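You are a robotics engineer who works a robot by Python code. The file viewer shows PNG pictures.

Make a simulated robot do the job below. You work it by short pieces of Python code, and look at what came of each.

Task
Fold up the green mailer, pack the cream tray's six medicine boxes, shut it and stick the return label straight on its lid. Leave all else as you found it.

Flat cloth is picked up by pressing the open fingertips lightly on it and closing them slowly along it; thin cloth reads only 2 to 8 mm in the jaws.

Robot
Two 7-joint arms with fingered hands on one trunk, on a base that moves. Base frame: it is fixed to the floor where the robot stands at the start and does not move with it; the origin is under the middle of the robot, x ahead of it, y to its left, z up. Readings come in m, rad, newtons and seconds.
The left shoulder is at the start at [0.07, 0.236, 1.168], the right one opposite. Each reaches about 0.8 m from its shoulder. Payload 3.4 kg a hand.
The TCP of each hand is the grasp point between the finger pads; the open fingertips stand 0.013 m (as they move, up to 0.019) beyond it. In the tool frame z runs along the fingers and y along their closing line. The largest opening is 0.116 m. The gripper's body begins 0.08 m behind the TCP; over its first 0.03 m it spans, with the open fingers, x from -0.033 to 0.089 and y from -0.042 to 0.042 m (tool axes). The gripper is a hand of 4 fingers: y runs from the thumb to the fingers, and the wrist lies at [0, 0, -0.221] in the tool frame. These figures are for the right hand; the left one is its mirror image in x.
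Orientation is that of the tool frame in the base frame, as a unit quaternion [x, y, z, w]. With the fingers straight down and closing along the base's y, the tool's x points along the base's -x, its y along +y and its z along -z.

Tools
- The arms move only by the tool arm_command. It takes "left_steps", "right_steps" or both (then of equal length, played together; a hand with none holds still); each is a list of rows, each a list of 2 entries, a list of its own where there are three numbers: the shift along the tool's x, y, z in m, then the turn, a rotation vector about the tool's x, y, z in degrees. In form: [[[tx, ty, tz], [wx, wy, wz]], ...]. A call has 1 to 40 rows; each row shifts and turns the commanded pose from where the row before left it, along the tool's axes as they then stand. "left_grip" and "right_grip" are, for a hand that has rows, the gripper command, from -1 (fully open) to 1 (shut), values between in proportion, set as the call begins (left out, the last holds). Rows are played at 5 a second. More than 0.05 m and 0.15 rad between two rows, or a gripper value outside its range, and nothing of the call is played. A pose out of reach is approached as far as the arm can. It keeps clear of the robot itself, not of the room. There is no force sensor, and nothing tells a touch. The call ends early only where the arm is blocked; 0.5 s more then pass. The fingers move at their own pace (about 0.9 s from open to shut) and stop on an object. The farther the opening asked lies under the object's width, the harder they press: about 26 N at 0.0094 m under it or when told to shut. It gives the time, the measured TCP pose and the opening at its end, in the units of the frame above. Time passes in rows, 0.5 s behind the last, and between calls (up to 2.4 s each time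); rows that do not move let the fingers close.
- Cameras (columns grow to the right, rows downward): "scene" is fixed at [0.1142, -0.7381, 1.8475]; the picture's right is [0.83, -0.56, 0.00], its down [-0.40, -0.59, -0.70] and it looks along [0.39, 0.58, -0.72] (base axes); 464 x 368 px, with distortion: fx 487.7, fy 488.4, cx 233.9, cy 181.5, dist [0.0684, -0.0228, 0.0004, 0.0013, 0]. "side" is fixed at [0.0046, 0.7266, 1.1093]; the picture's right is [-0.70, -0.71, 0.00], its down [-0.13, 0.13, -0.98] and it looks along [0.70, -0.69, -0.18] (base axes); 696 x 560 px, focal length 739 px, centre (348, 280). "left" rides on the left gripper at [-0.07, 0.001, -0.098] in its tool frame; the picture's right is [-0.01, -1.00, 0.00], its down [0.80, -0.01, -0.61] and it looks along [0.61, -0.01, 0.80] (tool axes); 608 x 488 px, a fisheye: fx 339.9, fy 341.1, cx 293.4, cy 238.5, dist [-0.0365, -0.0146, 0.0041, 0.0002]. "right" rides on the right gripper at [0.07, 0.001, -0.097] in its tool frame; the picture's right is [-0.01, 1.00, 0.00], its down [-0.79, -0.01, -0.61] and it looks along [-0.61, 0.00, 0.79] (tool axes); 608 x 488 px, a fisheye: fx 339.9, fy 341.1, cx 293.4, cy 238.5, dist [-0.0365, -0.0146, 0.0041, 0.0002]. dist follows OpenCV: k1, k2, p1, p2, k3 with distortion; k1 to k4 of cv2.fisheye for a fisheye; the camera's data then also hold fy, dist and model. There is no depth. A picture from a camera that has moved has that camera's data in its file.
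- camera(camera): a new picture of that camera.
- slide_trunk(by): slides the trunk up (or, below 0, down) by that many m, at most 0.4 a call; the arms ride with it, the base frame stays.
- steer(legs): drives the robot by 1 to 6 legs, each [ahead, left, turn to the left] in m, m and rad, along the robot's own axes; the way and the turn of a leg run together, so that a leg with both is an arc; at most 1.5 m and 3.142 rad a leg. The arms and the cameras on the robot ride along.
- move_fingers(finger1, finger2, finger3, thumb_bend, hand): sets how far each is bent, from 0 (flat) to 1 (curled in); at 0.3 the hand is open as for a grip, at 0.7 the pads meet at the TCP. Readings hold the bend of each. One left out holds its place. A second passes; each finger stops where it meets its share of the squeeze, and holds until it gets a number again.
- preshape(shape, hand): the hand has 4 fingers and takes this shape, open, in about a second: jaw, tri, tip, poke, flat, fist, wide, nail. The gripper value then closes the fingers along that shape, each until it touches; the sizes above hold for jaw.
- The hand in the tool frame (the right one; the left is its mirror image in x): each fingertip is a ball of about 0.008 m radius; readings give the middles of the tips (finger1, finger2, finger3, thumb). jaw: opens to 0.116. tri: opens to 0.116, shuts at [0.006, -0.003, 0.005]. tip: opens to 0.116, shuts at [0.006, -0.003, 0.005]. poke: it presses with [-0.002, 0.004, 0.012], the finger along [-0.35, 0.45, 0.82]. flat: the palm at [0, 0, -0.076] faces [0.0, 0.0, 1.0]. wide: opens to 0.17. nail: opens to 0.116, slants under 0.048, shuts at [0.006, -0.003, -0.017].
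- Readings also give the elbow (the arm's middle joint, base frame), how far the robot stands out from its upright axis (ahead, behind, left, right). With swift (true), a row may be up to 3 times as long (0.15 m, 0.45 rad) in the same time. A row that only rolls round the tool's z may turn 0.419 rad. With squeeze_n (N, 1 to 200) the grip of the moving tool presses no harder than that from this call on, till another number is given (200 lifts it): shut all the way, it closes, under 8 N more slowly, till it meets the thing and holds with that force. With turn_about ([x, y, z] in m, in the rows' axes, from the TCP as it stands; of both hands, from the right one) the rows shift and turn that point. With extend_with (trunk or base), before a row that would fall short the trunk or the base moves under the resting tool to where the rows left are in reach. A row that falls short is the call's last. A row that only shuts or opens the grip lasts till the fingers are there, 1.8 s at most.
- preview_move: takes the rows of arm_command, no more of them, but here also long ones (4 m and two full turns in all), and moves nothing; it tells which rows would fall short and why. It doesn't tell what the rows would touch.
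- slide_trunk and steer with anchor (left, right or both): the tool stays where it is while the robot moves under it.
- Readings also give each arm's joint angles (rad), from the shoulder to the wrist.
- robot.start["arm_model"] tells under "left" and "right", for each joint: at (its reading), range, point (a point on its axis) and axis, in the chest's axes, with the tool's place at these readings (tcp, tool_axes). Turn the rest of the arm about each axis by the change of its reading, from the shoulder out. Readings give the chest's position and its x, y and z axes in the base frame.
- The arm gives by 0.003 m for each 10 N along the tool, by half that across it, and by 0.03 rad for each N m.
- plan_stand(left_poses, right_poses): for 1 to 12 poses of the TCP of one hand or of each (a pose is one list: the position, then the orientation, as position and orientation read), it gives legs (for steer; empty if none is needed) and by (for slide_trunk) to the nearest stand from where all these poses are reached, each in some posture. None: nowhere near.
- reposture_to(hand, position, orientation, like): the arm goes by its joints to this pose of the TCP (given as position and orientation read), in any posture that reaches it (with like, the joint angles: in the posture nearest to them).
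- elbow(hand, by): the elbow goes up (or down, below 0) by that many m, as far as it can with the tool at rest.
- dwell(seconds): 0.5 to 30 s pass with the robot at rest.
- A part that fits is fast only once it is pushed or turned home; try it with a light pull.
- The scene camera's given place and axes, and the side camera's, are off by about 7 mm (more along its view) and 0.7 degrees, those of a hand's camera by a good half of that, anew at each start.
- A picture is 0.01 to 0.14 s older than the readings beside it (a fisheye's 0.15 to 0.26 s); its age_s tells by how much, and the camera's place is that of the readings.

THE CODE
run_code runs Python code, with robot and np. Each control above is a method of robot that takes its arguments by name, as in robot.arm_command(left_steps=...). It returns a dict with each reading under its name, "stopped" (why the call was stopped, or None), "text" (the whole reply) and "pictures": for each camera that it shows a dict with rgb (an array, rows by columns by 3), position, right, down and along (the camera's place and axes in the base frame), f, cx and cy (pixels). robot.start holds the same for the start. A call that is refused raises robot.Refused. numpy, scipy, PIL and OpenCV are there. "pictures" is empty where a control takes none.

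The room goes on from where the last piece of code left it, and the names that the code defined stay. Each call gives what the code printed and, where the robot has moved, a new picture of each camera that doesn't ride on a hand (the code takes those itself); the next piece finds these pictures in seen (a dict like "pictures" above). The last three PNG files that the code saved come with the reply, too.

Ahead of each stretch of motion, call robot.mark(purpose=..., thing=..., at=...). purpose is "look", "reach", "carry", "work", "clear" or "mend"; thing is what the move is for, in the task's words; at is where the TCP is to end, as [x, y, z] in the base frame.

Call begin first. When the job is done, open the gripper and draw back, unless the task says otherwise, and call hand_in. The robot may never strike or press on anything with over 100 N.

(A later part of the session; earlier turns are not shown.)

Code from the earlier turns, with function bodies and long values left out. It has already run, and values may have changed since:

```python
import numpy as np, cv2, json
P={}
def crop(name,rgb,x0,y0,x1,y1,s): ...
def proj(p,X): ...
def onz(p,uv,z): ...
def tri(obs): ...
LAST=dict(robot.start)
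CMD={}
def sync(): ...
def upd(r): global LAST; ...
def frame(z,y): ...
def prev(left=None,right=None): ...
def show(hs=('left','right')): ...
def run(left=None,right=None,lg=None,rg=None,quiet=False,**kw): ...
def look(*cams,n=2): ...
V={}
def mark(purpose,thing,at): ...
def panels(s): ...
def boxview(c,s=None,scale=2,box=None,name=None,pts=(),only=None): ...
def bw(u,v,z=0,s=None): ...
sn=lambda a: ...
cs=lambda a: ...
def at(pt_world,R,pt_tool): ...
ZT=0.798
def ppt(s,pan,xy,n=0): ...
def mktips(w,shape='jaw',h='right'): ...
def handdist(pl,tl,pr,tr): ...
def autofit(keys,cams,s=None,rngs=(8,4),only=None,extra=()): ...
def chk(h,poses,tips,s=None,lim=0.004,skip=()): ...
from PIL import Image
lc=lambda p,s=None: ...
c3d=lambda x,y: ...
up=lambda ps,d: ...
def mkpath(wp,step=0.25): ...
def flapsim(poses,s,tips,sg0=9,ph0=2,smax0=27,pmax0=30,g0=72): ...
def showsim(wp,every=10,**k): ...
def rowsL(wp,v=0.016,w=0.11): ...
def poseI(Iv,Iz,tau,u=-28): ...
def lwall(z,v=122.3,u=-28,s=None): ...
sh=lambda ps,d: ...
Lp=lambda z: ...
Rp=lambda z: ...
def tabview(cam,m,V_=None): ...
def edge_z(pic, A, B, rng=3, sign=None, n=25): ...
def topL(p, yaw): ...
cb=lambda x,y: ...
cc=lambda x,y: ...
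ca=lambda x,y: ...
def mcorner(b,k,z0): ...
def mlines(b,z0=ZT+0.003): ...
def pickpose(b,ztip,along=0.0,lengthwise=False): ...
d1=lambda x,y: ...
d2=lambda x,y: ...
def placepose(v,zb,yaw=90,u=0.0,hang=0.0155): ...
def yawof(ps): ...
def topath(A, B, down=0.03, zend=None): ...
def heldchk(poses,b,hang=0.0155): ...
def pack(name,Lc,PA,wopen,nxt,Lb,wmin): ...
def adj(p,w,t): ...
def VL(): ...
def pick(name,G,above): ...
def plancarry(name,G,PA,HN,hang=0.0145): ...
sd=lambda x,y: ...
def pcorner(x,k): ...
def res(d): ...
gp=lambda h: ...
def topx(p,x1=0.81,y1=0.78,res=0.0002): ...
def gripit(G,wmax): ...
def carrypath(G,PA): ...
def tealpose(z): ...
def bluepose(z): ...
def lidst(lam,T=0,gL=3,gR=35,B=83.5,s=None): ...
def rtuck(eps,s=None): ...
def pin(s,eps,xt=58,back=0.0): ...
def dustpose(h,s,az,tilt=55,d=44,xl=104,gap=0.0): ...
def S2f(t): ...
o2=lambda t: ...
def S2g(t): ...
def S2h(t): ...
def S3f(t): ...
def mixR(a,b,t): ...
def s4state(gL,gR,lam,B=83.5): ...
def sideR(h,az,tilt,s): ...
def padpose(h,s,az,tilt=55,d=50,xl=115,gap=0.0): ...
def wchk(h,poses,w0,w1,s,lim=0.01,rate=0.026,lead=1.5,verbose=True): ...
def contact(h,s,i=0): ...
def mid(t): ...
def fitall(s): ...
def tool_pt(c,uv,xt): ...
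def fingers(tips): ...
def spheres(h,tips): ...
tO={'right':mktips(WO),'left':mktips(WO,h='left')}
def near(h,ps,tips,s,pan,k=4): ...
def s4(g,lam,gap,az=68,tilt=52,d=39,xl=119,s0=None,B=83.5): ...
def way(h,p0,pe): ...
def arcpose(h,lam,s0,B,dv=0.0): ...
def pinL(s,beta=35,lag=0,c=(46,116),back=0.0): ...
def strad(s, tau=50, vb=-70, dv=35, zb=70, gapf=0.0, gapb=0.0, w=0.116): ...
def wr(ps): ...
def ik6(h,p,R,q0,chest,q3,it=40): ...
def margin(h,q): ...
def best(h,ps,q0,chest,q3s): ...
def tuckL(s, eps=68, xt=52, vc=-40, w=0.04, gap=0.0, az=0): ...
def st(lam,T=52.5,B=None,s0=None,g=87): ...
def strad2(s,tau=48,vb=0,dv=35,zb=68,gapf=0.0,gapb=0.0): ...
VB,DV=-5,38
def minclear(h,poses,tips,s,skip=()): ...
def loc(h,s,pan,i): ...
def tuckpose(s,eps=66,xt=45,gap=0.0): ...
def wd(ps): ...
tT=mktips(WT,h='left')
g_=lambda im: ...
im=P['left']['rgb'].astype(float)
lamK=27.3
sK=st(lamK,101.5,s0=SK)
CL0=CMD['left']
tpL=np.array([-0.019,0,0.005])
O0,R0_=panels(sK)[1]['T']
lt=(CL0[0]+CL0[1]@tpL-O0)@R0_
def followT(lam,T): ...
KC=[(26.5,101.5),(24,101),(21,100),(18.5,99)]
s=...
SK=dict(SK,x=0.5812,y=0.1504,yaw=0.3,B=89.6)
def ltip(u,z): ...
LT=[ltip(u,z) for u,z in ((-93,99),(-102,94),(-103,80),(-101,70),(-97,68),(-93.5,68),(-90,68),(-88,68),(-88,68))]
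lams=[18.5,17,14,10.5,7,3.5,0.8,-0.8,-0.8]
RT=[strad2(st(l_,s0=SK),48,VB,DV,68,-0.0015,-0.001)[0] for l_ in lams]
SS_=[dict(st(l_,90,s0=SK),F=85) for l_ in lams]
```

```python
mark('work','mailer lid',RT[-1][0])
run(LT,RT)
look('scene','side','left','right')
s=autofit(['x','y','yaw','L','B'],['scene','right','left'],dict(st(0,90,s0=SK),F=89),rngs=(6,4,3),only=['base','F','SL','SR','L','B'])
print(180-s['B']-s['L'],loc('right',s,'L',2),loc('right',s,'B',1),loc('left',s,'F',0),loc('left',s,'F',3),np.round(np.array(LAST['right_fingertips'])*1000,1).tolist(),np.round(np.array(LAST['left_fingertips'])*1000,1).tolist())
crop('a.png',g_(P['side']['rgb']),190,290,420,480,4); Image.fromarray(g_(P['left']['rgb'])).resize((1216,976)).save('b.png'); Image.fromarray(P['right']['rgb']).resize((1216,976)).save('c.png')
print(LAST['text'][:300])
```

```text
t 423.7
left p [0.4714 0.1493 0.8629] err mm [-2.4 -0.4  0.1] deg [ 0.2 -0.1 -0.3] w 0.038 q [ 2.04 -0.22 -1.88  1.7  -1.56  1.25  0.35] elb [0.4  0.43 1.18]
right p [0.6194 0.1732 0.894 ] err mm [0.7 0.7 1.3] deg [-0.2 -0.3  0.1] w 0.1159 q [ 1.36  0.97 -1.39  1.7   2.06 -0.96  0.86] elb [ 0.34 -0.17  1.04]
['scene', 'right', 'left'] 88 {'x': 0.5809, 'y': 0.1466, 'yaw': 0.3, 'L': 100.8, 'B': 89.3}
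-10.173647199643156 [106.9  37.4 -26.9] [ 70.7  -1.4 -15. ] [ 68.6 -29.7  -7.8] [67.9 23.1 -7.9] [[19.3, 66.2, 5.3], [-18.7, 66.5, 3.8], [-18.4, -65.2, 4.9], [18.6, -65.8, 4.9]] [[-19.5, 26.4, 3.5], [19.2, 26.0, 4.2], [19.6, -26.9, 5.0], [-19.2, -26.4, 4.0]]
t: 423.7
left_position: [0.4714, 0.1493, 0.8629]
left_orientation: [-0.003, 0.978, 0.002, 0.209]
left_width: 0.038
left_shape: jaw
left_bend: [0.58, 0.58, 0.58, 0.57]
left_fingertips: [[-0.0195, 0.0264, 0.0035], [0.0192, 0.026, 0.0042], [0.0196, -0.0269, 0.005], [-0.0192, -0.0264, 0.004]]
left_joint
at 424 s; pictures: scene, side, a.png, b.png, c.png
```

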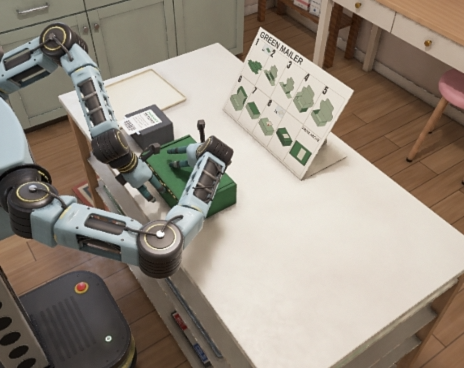

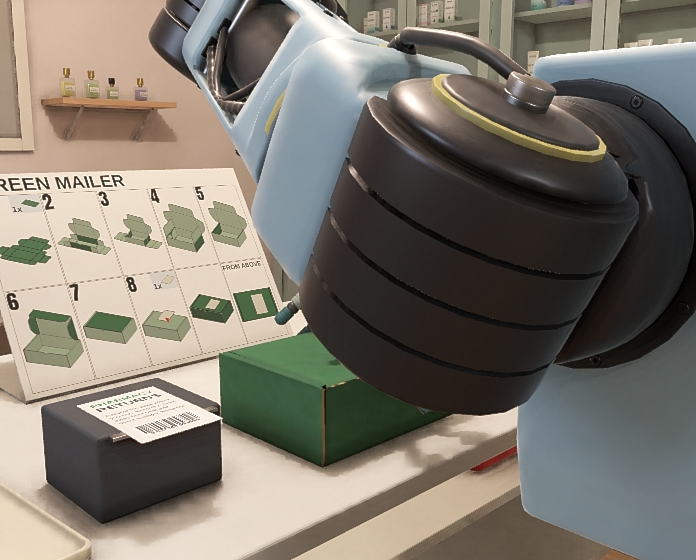

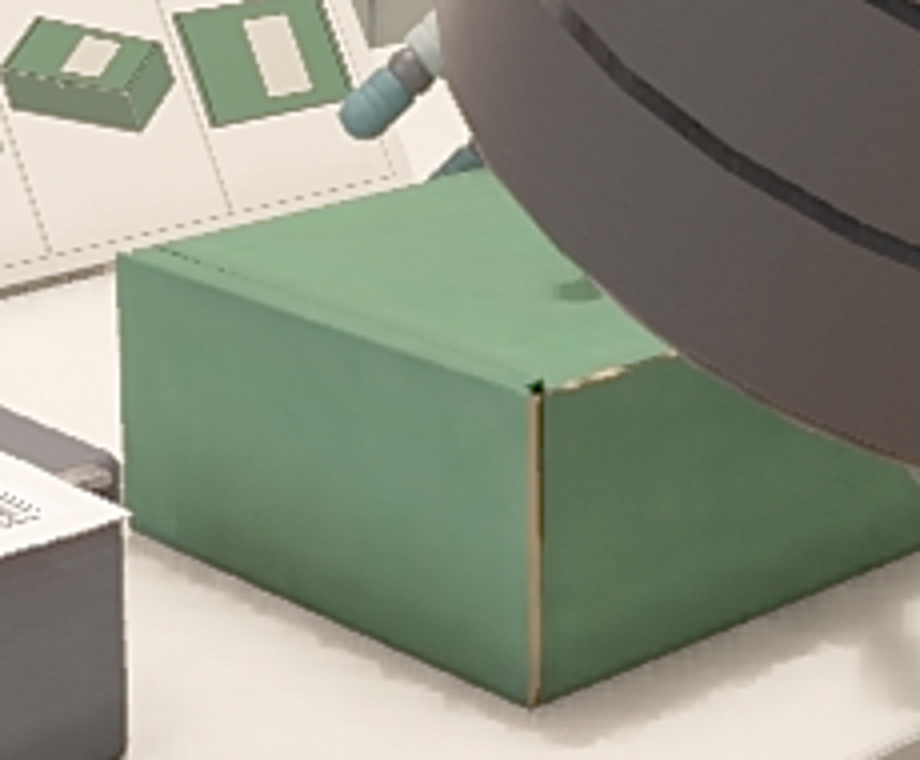

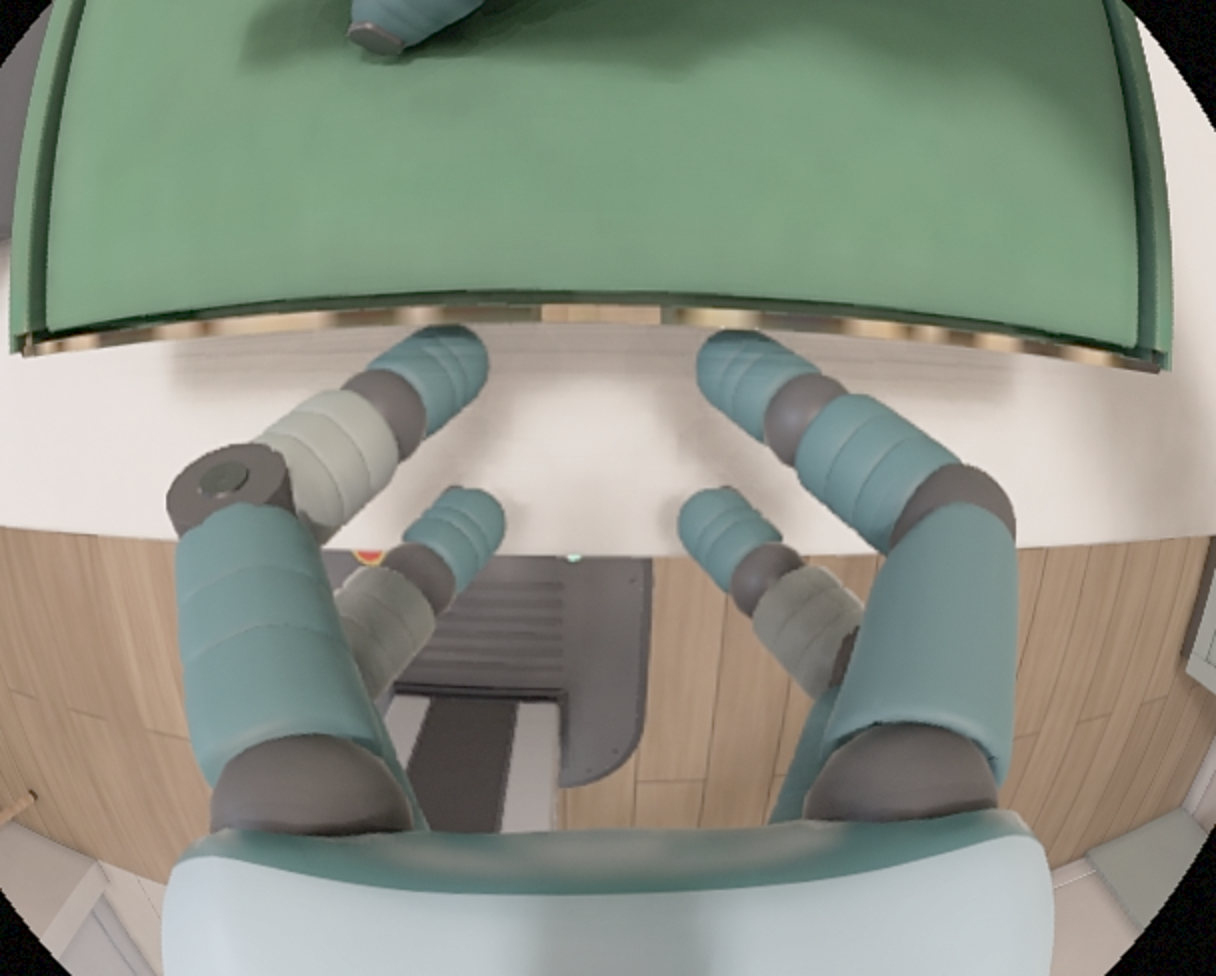

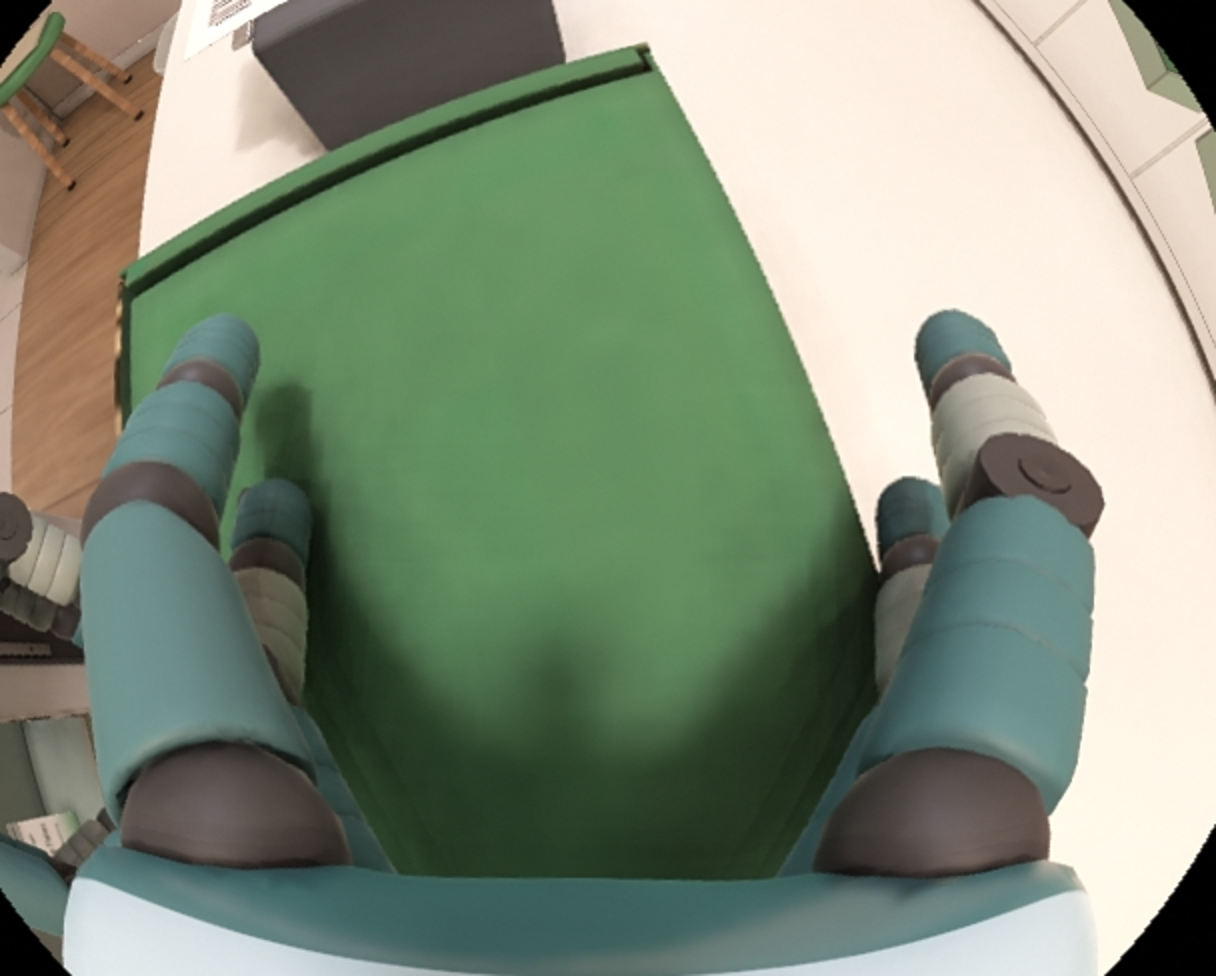

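```python
look('side','scene',n=6)
crop('a.png',g_(P['side']['rgb']),35,365,235,530,5)
crop('b.png',P['scene']['rgb'],110,95,185,160,12)
crop('c.png',P['scene']['rgb'],245,105,335,185,11)
print(LAST['stands out'],LAST['robot x, y, heading'])
```

```text
[0.605, 0.263, 0.298, 0.516] [0.0966, 0.2819, -0.009]
at 424 s; pictures: a.png, b.png, c.png
```

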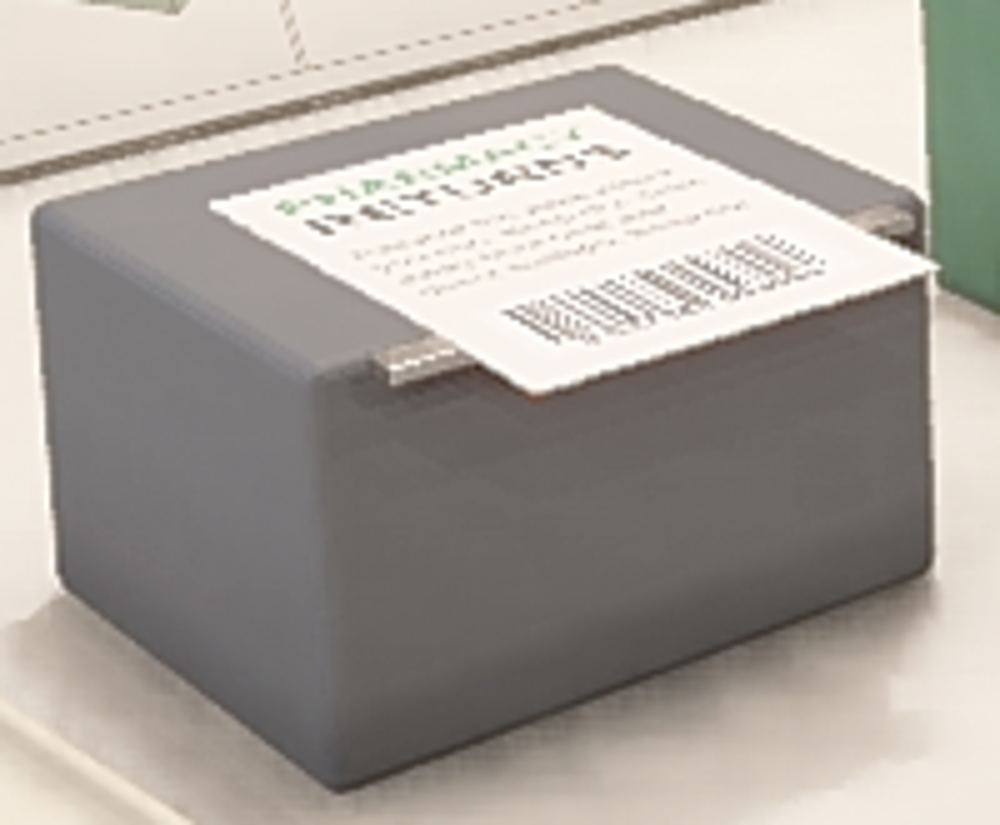

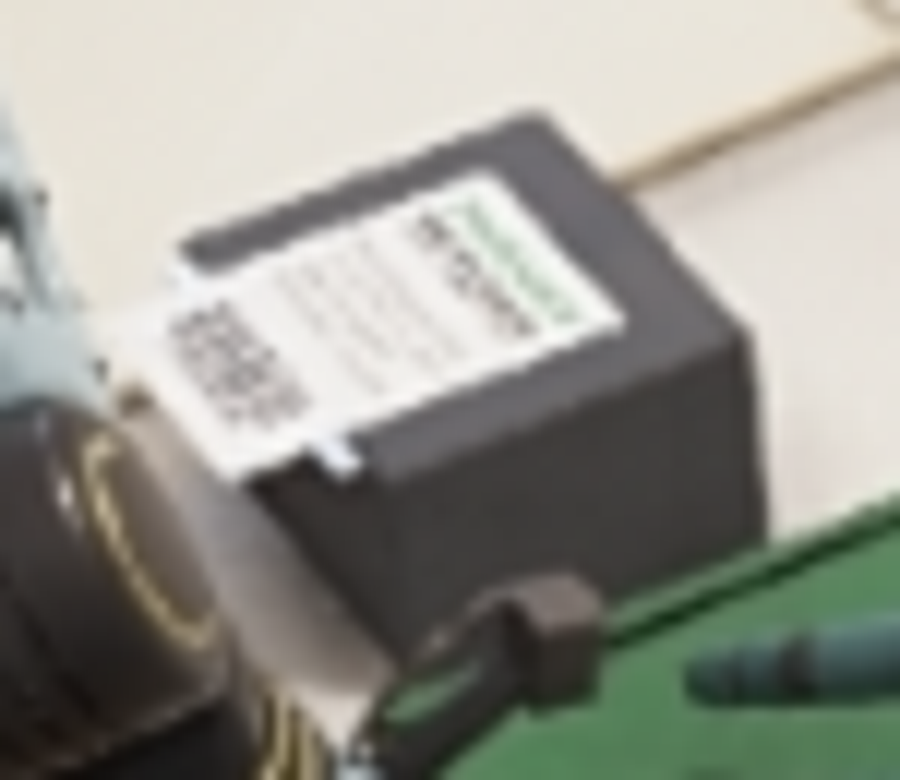

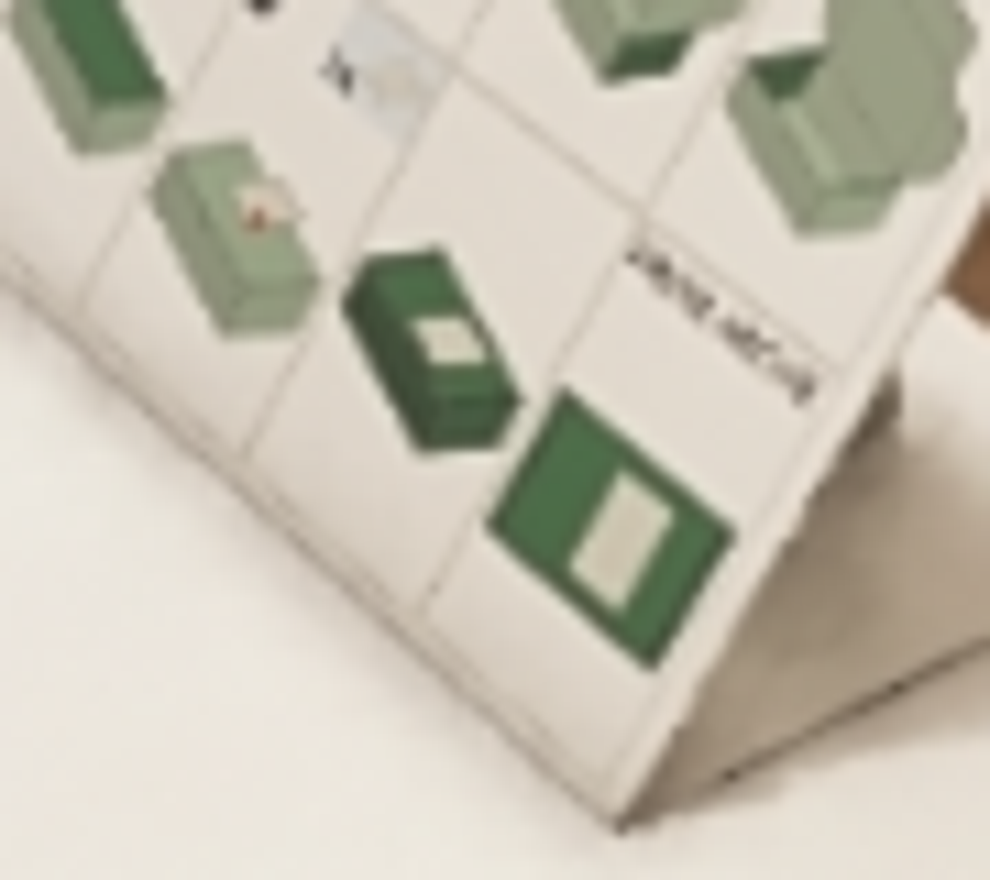

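```python
Hm=cv2.getPerspectiveTransform(np.float32([(565,383),(738,533),(655,672),(485,522)]),np.float32([(82.5,126),(82.5,-126),(-82.5,-126),(-82.5,126)]))
Q=cv2.perspectiveTransform(np.float32([[(622,470),(672,513),(620,613),(570,568)]]),Hm)[0]; print(np.round(Q),np.round(Q.mean(0)))
sd=lambda x,y:np.array([(x+.5)/5+35-.5,(y+.5)/5+365-.5]); sc=lambda x,y:np.array([(x+.5)/12+110-.5,(y+.5)/12+95-.5])
pairs={'far left':(sd(205,203),sc(490,168)),'far right':(sd(592,104),sc(628,325)),'near right':(sd(944,268),sc(232,480))}
for k,(a_,b_) in pairs.items():
    try: print(k,tri([V['side'],V['scene']],[a_,b_]))
    except Exception as e: print(k,'err',e)
for z in (0.872,0.875,0.878):
    print(z,[np.round(onz(V['side'],sd(*p),z)[0][:2],4).tolist() for p in ((205,203),(592,104),(944,268),(535,395),(390,366),(915,208))])
print('disp bottom',[np.round(onz(V['side'],sd(*p),ZT)[0][:2],4).tolist() for p in ((58,580),(338,795),(935,570))])
crop('a.png',P['right']['rgb'],80,0,300,90,5)
```

```text
[[ 53.  21.]
 [ 54. -52.]
 [-60. -59.]
 [-60.  16.]] [ -3. -18.]
far left err tri() takes 1 positional argument but 2 were given
far right err tri() takes 1 positional argument but 2 were given
near right err tri() takes 1 positional argument but 2 were given
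0.872 [[0.6312, 0.4552], [0.632, 0.3769], [0.5124, 0.378], [0.5121, 0.4558], [0.5387, 0.4667], [0.5403, 0.3648]]
0.875 [[0.6232, 0.4587], [0.624, 0.3813], [0.5059, 0.3824], [0.5056, 0.4592], [0.5319, 0.47], [0.5335, 0.3693]]
0.878 [[0.6152, 0.4621], [0.616, 0.3858], [0.4994, 0.3869], [0.4991, 0.4627], [0.5251, 0.4733], [0.5266, 0.3739]]
disp bottom [[0.6556, 0.4771], [0.5463, 0.4764], [0.5466, 0.3586]]
at 424 s; pictures: a.png
```

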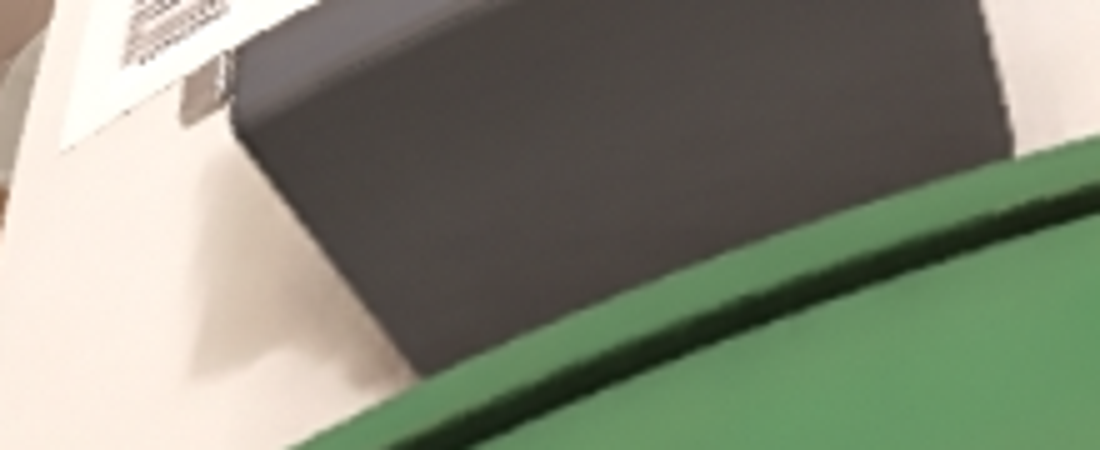

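```python
for k,(a_,b_) in pairs.items(): print(k,tri([(V['side'],a_),(V['scene'],b_)]))
rc_=lambda x,y:np.array([(x+.5)/5+80-.5,(y+.5)/5-.5])
print('near right',tri([(V['side'],pairs['near right'][0]),(V['scene'],pairs['near right'][1]),(V['right'],rc_(60,154))]))
print('bar right front top',tri([(V['side'],sd(918,212)),(V['right'],rc_(180,118))]))
def labR(h,phi,az=0,cam=1):
    # hand pointing ahead (turned az to the left), nose down by phi, closing line upright; cam=+1: camera on the left
    z=np.array([cs(az)*cs(phi),sn(az)*cs(phi),-sn(phi)]); sg=(1 if h=='left' else -1)*cam
    return frame(z,np.array([0,0,1.])*sg)
for cam in (1,-1): print(cam,np.round(-labR('left',10,0,cam)[:,0],2))
c0=np.array(LAST['chest position']); cR=np.array(LAST['chest axes']).T
q3L=[-0.7,-1.0,-1.3,-1.6,-1.9,-2.1,-2.3]
for bk,dz,lf in ((0.10,0,0),(0.14,0,0),(0.14,0,0.06),(0.14,-0.06,0.06),(0.18,0,0.06),(0.10,0,0.12),(0.14,0,0.12)):
    chest=(c0+[-bk,lf,dz],cR); row=[]
    for cam,q7 in ((1,1.8),(-1,-1.2)):
        for p,phi in (((0.49,0.419,0.879),10),((0.517,0.419,0.874),10),((0.535,0.135,0.92),23)):
            b_=best('left',(np.array(p),labR('left',phi,0,cam)),[1.6,0.2,-1.0,2.0,-2.8,1.6,q7],chest,q3L); row.append((b_[0],b_[1],round(b_[2][4],1),round(b_[2][6],1)))
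    print(bk,dz,lf,[tuple(float(x) for x in r_) for r_ in row])
```

```text
far left (array([0.625 , 0.4581, 0.8747]), [array([-0.3, -0.4]), array([-0. ,  0.1])])
far right (array([0.6251, 0.3804, 0.8742]), [array([0.3, 0.3]), array([ 0. , -0.1])])
near right (array([0.5109, 0.3796, 0.8734]), [array([-0.6, -0.6]), array([-0.1,  0.2])])
near right (array([0.5107, 0.3798, 0.8739]), [array([-0.6, -1. ]), array([-0.2,  0.1]), array([0.5, 0.7])])
bar right front top (array([0.5344, 0.3686, 0.8741]), [array([-0.5, -0.3]), array([-0.2,  0.6])])
1 [ 0. -1. -0.]
-1 [-0.  1. -0.]
0.1 0 0 [(-1.21, -0.7, -3.8, 4.2), (-1.22, -0.7, -3.8, 4.2), (-1.1, -1.0, -3.8, 4.1), (-0.5, -2.3, -3.4, 2.1), (-0.47, -2.3, -3.3, 2.1), (0.17, -1.9, -2.5, 1.9)]
0.14 0 0 [(-1.21, -0.7, -3.7, 4.2), (-1.21, -0.7, -3.7, 4.2), (-1.18, -1.0, -3.7, 4.2), (-0.44, -2.3, -3.3, 2.1), (-0.42, -2.3, -3.3, 2.2), (0.17, -1.9, -2.6, 1.8)]
0.14 0 0.06 [(-1.02, -0.7, -3.9, 4.0), (-1.06, -0.7, -3.8, 4.1), (-2.79, -2.3, -5.6, 4.3), (-0.24, -2.3, -3.1, 2.2), (-0.25, -2.3, -3.1, 2.2), (-0.05, -1.6, -2.9, 1.6)]
0.14 -0.06 0.06 [(-0.89, -0.7, -3.7, 3.9), (-0.94, -0.7, -3.7, 3.9), (-2.55, -2.3, -5.4, 4.0), (-0.05, -2.3, -2.9, 2.3), (-0.08, -2.3, -2.9, 2.2), (-2.55, -2.3, -5.4, 0.9)]
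0.18 0 0.06 [(-1.06, -0.7, -3.8, 4.1), (-1.09, -0.7, -3.8, 4.1), (-2.54, -2.3, -5.4, 4.2), (-0.23, -2.3, -3.1, 2.2), (-0.23, -2.3, -3.1, 2.2), (-2.54, -2.3, -5.4, 1.1)]
0.1 0 0.12 [(-1.18, -1.0, -4.0, 4.2), (-1.23, -1.0, -3.9, 4.2), (-1.35, -0.7, -4.2, 4.4), (0.0, -2.3, -2.9, 2.4), (-0.04, -2.3, -2.9, 2.3), (-0.35, -1.6, -2.9, 1.6)]
0.14 0 0.12 [(-1.2, -0.7, -4.1, 3.9), (-1.15, -0.7, -4.0, 4.0), (-9.0, 0.0, -2.8, 1.8), (-0.94, -0.7, -2.3, -2.2), (-0.06, -2.3, -2.9, 2.3), (-9.0, 0.0, -2.8, -1.2)]
at 424 s; pictures: none, as the robot has not moved
```

```python
def labR(phi,az=0,cam=1):   # left hand; cam=+1: camera on the left
    z=np.array([cs(az)*cs(phi),sn(az)*cs(phi),-sn(phi)]); return frame(z,np.array([0,0,-1.])*cam)
print(np.round(-labR(10)[:,0],2))
def best2(h,ps,q0,chest,q3s):
    out=[]
    for q3 in q3s:
        q_=np.array(q0,float); q_[1]=np.interp(q3,[-2.3,-1.0],[0.1,0.7]); qq,e=ik6(h,*ps,q_,chest,q3,60)
        if e<1e-3: out.append((round(margin(h,qq),2),q3,round(qq[4],2),round(qq[5],2)))
    return tuple(float(x) for x in max(out)) if out else None
q3L=[-1.3,-1.6,-1.9,-2.2]
for bk,dz,lf in ((0.10,-0.10,0),(0.10,-0.16,0),(0.14,-0.10,0),(0.14,-0.16,0),(0.10,-0.10,0.08),(0.12,-0.05,0.08),(0.12,-0.14,0.05)):
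    chest=(c0+[-bk,lf,dz],cR)
    print(bk,dz,lf,[best2('left',(np.array(p),labR(phi)),[1.9,0.2,-1.6,2.1,-2.7,1.5,2.0],chest,q3L) for p,phi in (((0.49,0.419,0.879),12),((0.49,0.419,0.879),20),((0.535,0.135,0.92),23))])
```

```text
[-0.  1.  0.]
0.1 -0.1 0 [(-0.11, -2.2, -2.97, 1.53), (-0.0, -1.6, -2.86, 1.54), (0.24, -1.6, -2.57, 1.63)]
0.1 -0.16 0 [(-0.03, -1.6, -2.86, 1.57), (0.02, -1.3, -2.67, 1.62), (0.23, -1.6, -2.36, 1.58)]
0.14 -0.1 0 [(-0.1, -2.2, -2.96, 1.41), (0.15, -2.2, -2.72, 1.3), (0.23, -1.6, -2.59, 1.52)]
0.14 -0.16 0 [(0.11, -2.2, -2.73, 1.33), (0.16, -1.3, -2.69, 1.52), (0.22, -1.6, -2.4, 1.49)]
0.1 -0.1 0.08 [(0.15, -2.2, -2.67, 1.6), (0.17, -1.9, -2.65, 1.63), (-0.1, -1.6, -2.56, 1.53)]
0.12 -0.05 0.08 [(-0.04, -2.2, -2.9, 1.64), (0.18, -2.2, -2.68, 1.49), (-0.11, -1.6, -2.75, 1.46)]
0.12 -0.14 0.05 [(0.13, -2.2, -2.66, 1.46), (0.16, -1.6, -2.68, 1.61), (0.02, -1.6, -2.44, 1.5)]
at 424 s; pictures: none, as the robot has not moved
```

```python
def labRr(phi,az=0,cam=1):   # right hand; cam=+1: camera on the right
    z=np.array([cs(az)*cs(phi),sn(az)*cs(phi),-sn(phi)]); return frame(z,np.array([0,0,-1.])*cam)
print(np.round(labRr(10)[:,0],2),np.round(LAST['right_joint angles'],2))
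for bk,dz,lf in ((0.06,0,0),(0.10,0,0),(0.10,0,-0.06),(0.13,0,0),(0.10,-0.06,0)):
    chest=(c0+[-bk,lf,dz],cR)
    print(bk,dz,lf,[best2('right',(np.array(p),labRr(phi,az)),[1.9,0.2,-1.6,2.1,2.7,-1.5,-2.0],chest,[-1.0,-1.3,-1.6,-1.9,-2.2]) for p,phi,az in (((0.49,0.419,0.879),20,0),((0.49,0.419,0.879),20,12),((0.535,0.135,0.92),23,0),((0.535,0.135,0.92),23,12))])
# the right hand as presser, from the far stand
def pressR(u,v,z,tilt=42,az=72,s0=None,tip=(-0.019,0.066,0.005)): return at(bw(u/1000,v/1000,z/1000,s0 or SK),sideR('right',az,tilt,s0 or SK),tip)
for bk,dz in ((0.13,-0.13),(0.14,-0.16)):
    chest=(c0+[-bk,0,dz],cR)
    print(bk,dz,best2('right',CMD['right'],LAST['right_joint angles'],chest,[-1.0,-1.3,-1.6]),[best2('right',pressR(u,-18,90),LAST['right_joint angles'],chest,[-1.0,-1.3,-1.6]) for u in (45,-45)])
print(np.round(CMD['right'][1].T,2))
```

```text
[ 0. -1. -0.] [ 1.36  0.97 -1.39  1.7   2.06 -0.96  0.86]
0.06 0 0 [(0.17, -1.6, -0.2, -1.84), (0.35, -1.6, -0.18, -1.66), (0.07, -1.0, -0.03, -1.51), (0.04, -1.0, 0.14, -1.18)]
0.1 0 0 [(0.23, -1.6, -0.11, -1.73), (0.39, -1.6, -0.1, -1.55), (0.21, -1.0, 0.02, -1.42), (0.18, -1.0, 0.19, -1.11)]
0.1 0 -0.06 [(0.0, -1.6, -0.1, -1.65), (0.17, -1.6, -0.09, -1.51), (0.31, -1.0, -0.12, -1.54), (0.25, -1.0, 0.08, -1.28)]
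0.13 0 0 [(0.24, -1.6, -0.06, -1.64), (0.4, -1.6, -0.05, -1.46), (0.32, -1.0, 0.05, -1.36), (0.3, -1.0, 0.22, -1.06)]
0.1 -0.06 0 [(0.21, -1.6, 0.14, -1.8), (0.38, -1.6, 0.14, -1.61), (0.18, -1.0, 0.22, -1.53), (0.15, -1.0, 0.4, -1.21)]
0.13 -0.13 (0.59, -1.3, 2.13, -1.42) [(0.68, -1.3, 1.99, -1.33), (0.77, -1.3, 2.0, -1.24)]
0.14 -0.16 (0.3, -1.6, 2.43, -1.51) [(0.63, -1.6, 2.24, -1.29), (0.71, -1.3, 2.04, -1.3)]
[[ 0.28  0.61  0.74]
 [ 0.95 -0.28 -0.12]
 [ 0.13  0.74 -0.66]]
at 424 s; pictures: none, as the robot has not moved
```

```python
l0=CMD['left']; r0=CMD['right']
LT=[sh(l0,[-0.006,0,0.0]),sh(l0,[-0.016,0,0.006]),sh(l0,[-0.024,0.004,0.022])]
RT=[sh(r0,[0.003,0,0.002]),sh(r0,[0.006,0,0.012]),sh(r0,[0.008,-0.004,0.030])]
if prev(LT,RT):
    mark('clear','mailer',RT[-1][0])
    run(LT,RT)
    look('scene','side','left','right')
    crop('a.png',g_(P['side']['rgb']),190,290,420,480,4); Image.fromarray(g_(P['left']['rgb'])).resize((1216,976)).save('b.png'); Image.fromarray(P['right']['rgb']).resize((1216,976)).save('c.png')
```

```text
every row is in reach
t 425.0
left p [0.4481 0.1553 0.8851] err mm [-1.7  1.6  0.3] deg [ 0.2 -0.1 -0.1] w 0.0361 q [ 2.09 -0.19 -1.81  1.78 -1.52  1.3   0.39] elb [0.4  0.43 1.19]
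right p [0.6271 0.1673 0.9212] err mm [ 0.4 -1.2 -1.5] deg [-0.1 -0.  -0. ] w 0.1161 q [ 1.41  0.96 -1.36  1.67  2.08 -1.03  0.89] elb [ 0.35 -0.17  1.05]
at 425 s; pictures: scene, side, a.png, b.png, c.png
```

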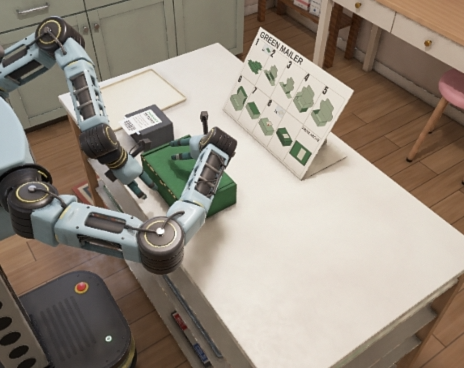

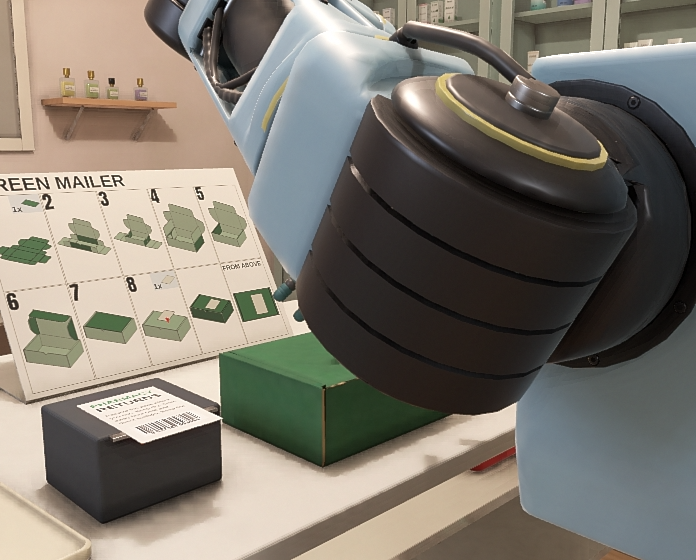

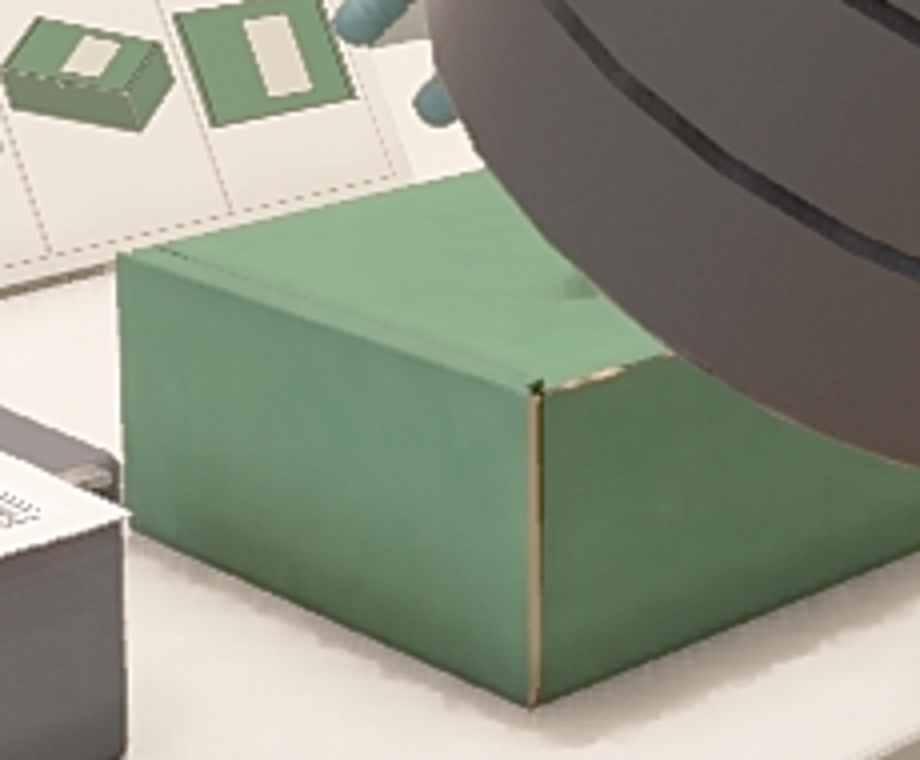

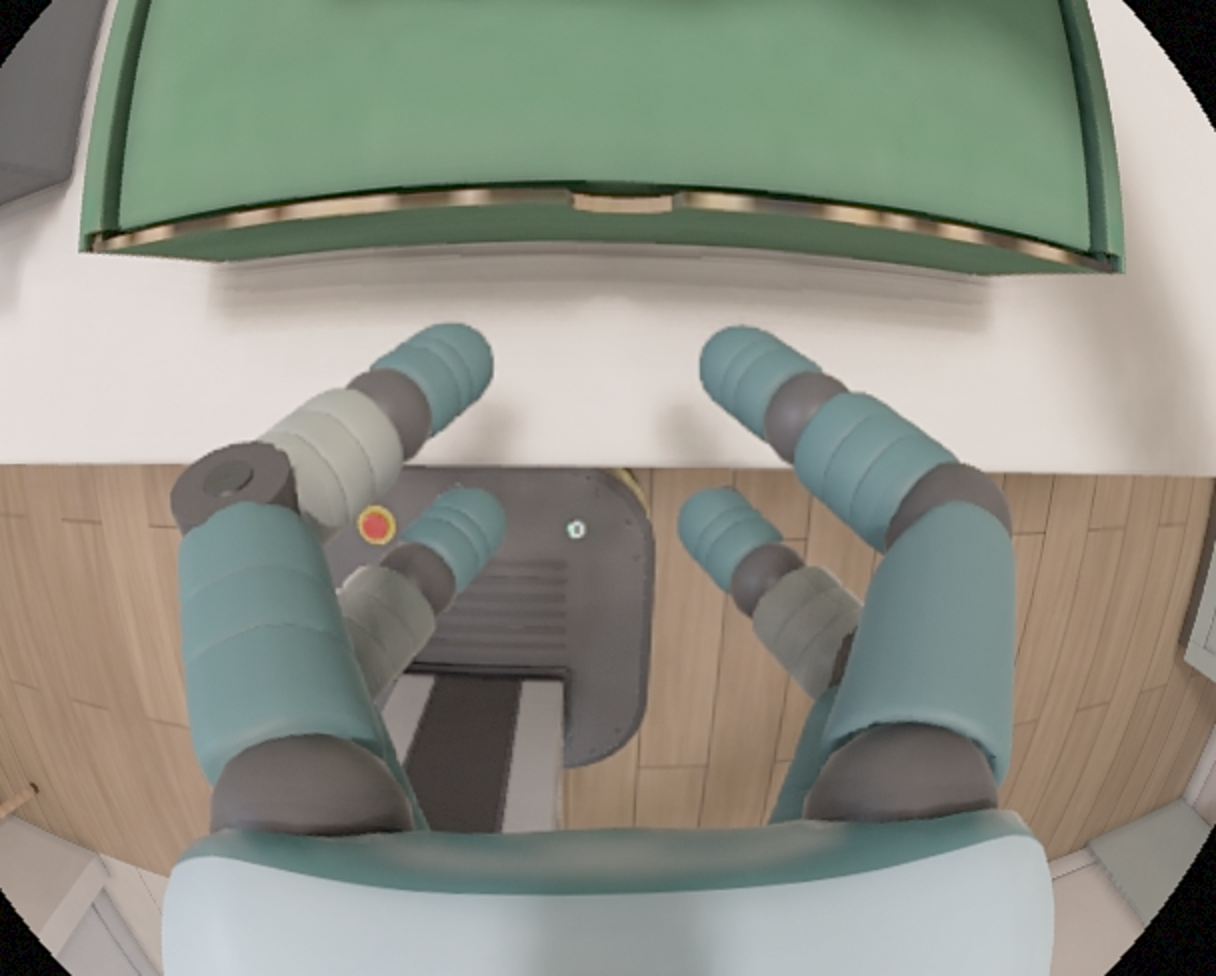

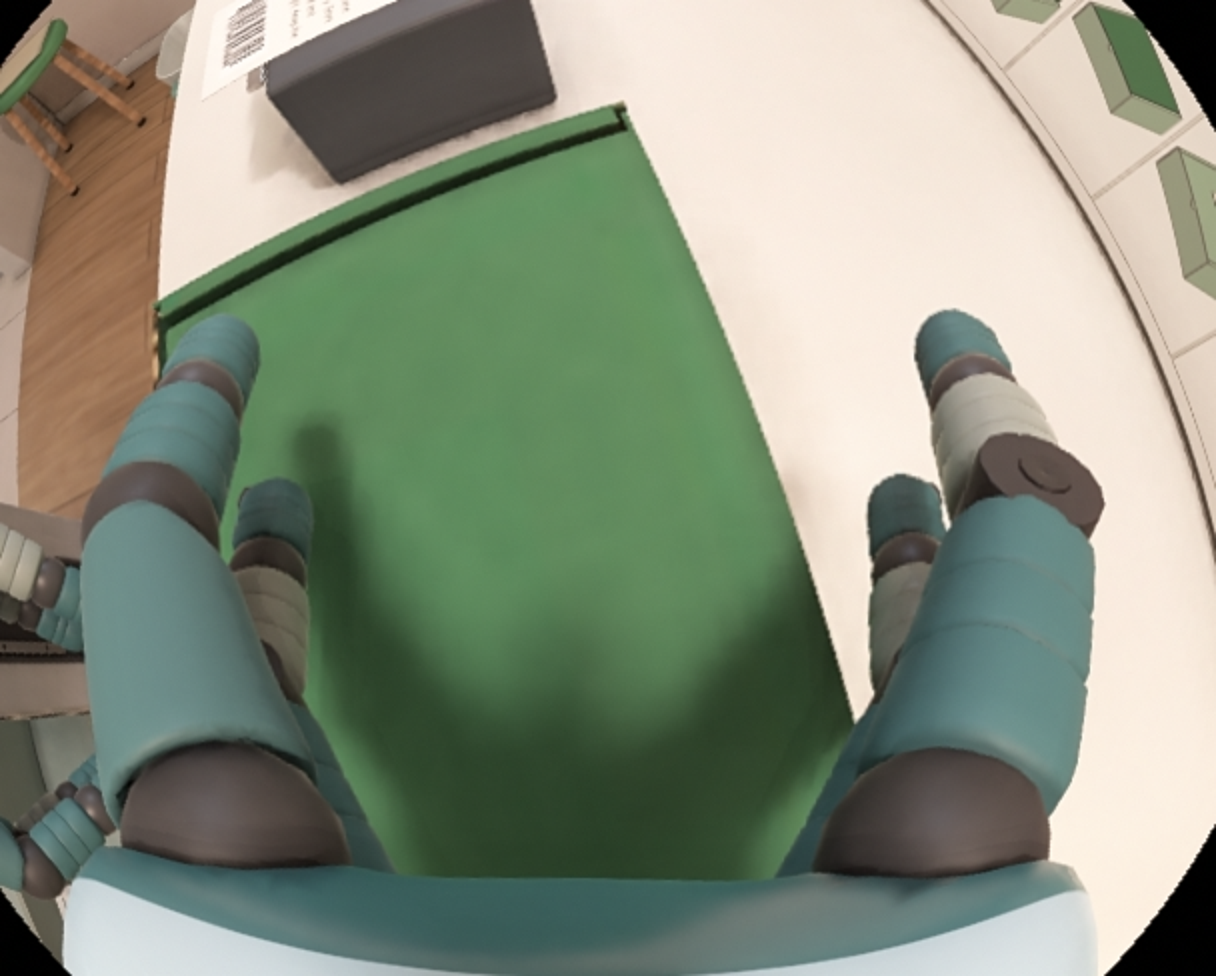

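```python
def labRr(phi,az=0):   # right hand, camera on the left, fingers 1 and 2 on top
    z=np.array([cs(az)*cs(phi),sn(az)*cs(phi),-sn(phi)]); return frame(z,np.array([0,0,1.]))
print(np.round(labRr(20).T,2))
def best3(h,ps,q0,chest,q3s):
    out=[]
    for q3 in q3s:
        qq,e=ik6(h,*ps,q0,chest,q3,60)
        if e<1e-3: out.append((round(margin(h,qq),2),q3,*np.round(qq[[1,3,4,5,6]],1)))
    return tuple(float(x) for x in max(out)) if out else None
c0=np.array(LAST['chest position']); cR=np.array(LAST['chest axes']).T
for bk,dz in ((0,0.08),(0,0.12),(0,0.16),(0,0.2),(0.05,0.08),(0.09,0.04)):
    chest=(c0+[-bk,0,dz],cR)
    print(bk,dz,[best3('right',(np.array(p),labRr(phi,az)),[1.6,0.2,-1.4,2.0,0.2,-1.6,1.6],chest,[-0.7,-1.0,-1.3,-1.6,-1.9]) for p,phi,az in (((0.48,0.419,0.885),18,0),((0.48,0.412,0.885),18,8),((0.535,0.135,0.92),24,0),((0.535,0.135,0.92),24,8))])
```

```text
[[-0.    1.    0.  ]
 [ 0.34  0.    0.94]
 [ 0.94  0.   -0.34]]
0 0.08 [(0.23, -1.6, -0.2, 1.6, -0.7, -1.8, 1.4), (0.36, -1.6, -0.0, 1.8, -0.7, -1.6, 1.4), (0.01, -0.7, 0.6, 2.5, -0.5, -1.3, 1.0), (-0.02, -0.7, 0.9, 2.5, -0.3, -1.1, 1.0)]
0 0.12 [(0.24, -1.6, -0.2, 1.5, -0.8, -1.7, 1.5), (0.37, -1.6, -0.0, 1.7, -0.8, -1.6, 1.4), (0.11, -0.7, 0.6, 2.4, -0.6, -1.1, 1.0), (0.08, -0.7, 0.8, 2.4, -0.5, -1.0, 1.1)]
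0 0.16 [(0.24, -1.6, -0.2, 1.4, -0.9, -1.6, 1.6), (0.37, -1.6, -0.0, 1.6, -0.9, -1.5, 1.5), (0.22, -0.7, 0.6, 2.3, -0.7, -1.0, 1.1), (0.2, -0.7, 0.8, 2.3, -0.6, -0.9, 1.1)]
0 0.2 [(0.21, -1.6, -0.2, 1.2, -0.9, -1.5, 1.7), (0.35, -1.6, -0.0, 1.4, -0.9, -1.4, 1.6), (0.35, -0.7, 0.6, 2.2, -0.8, -0.9, 1.2), (0.33, -0.7, 0.7, 2.2, -0.7, -0.8, 1.2)]
0.05 0.08 [(0.24, -1.6, -0.2, 1.6, -0.6, -1.7, 1.5), (0.37, -1.6, -0.0, 1.7, -0.5, -1.6, 1.5), (0.16, -0.7, 0.6, 2.4, -0.4, -1.3, 1.0), (0.13, -0.7, 0.8, 2.4, -0.2, -1.1, 1.0)]
0.09 0.04 [(0.24, -1.6, -0.2, 1.6, -0.3, -1.7, 1.5), (0.37, -1.6, -0.0, 1.7, -0.3, -1.6, 1.5), (0.22, -0.7, 0.6, 2.3, -0.2, -1.3, 0.9), (0.2, -0.7, 0.8, 2.3, -0.0, -1.2, 0.9)]
at 425 s; pictures: none, as the robot has not moved
```

```python
PHI=13; WL=0.022; tLb=mktips(WL)
PIN=np.array([0.5222,0.4180,0.8740])
def labpose(p,phi,az=0): return at(np.array(p),labRr(phi,az),[0,0,0.005])
prepick=labpose(PIN+[-0.038,0,0.0],PHI,3)
mark('reach','return label',prepick[0])
r=upd(robot.slide_trunk(by=0.16)); print(r['stopped'],r['t'],r['chest position']); sync(); show()
look('scene','side','left','right')
SZ=dict(st(-0.5,90,s0=SK),F=90,B=90,L=90.5,DL=88,DR=88)
SZ=autofit(['x','y','yaw'],['left','right','scene'],SZ,rngs=(6,4,3),only=['base','F','SL','SR','B'])
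s_=autofit(['x','y','yaw'],['side','scene'],SZ,rngs=(6,4,3),only=['base','F','SL','SR','B'])
boxview('side',SZ,3,(190,280,500,490),'a.png',only=['base','F','SL','SR','B','L']); boxview('left',SZ,1.5,None,'b.png',only=['base','F','SL','SR','B','L']); boxview('right',SZ,1.5,None,'c.png',only=['base','F','SL','SR','B','L'])
```

```text
None 427.6 [0.1, 0.2789, 1.2292]
left p [0.4494 0.1527 1.0444] err mm [ 0.7 -1.1 -1.1] deg [ 0.2 -0.1 -0.1] w 0.0361 q [ 2.1  -0.2  -1.82  1.78 -1.52  1.3   0.39] elb [0.4  0.44 1.36]
right p [0.6271 0.1691 1.0808] err mm [ 0.7  1.6 -1.5] deg [-0.1 -0.  -0. ] w 0.1154 q [ 1.42  0.96 -1.38  1.67  2.09 -1.02  0.89] elb [ 0.34 -0.16  1.21]
['left', 'right', 'scene'] 140 {'x': 0.5827, 'y': 0.15, 'yaw': 0.3}
['side', 'scene'] 131 {'x': 0.5804, 'y': 0.1505, 'yaw': -0.2}
at 428 s; pictures: scene, side, a.png, b.png, c.png
```

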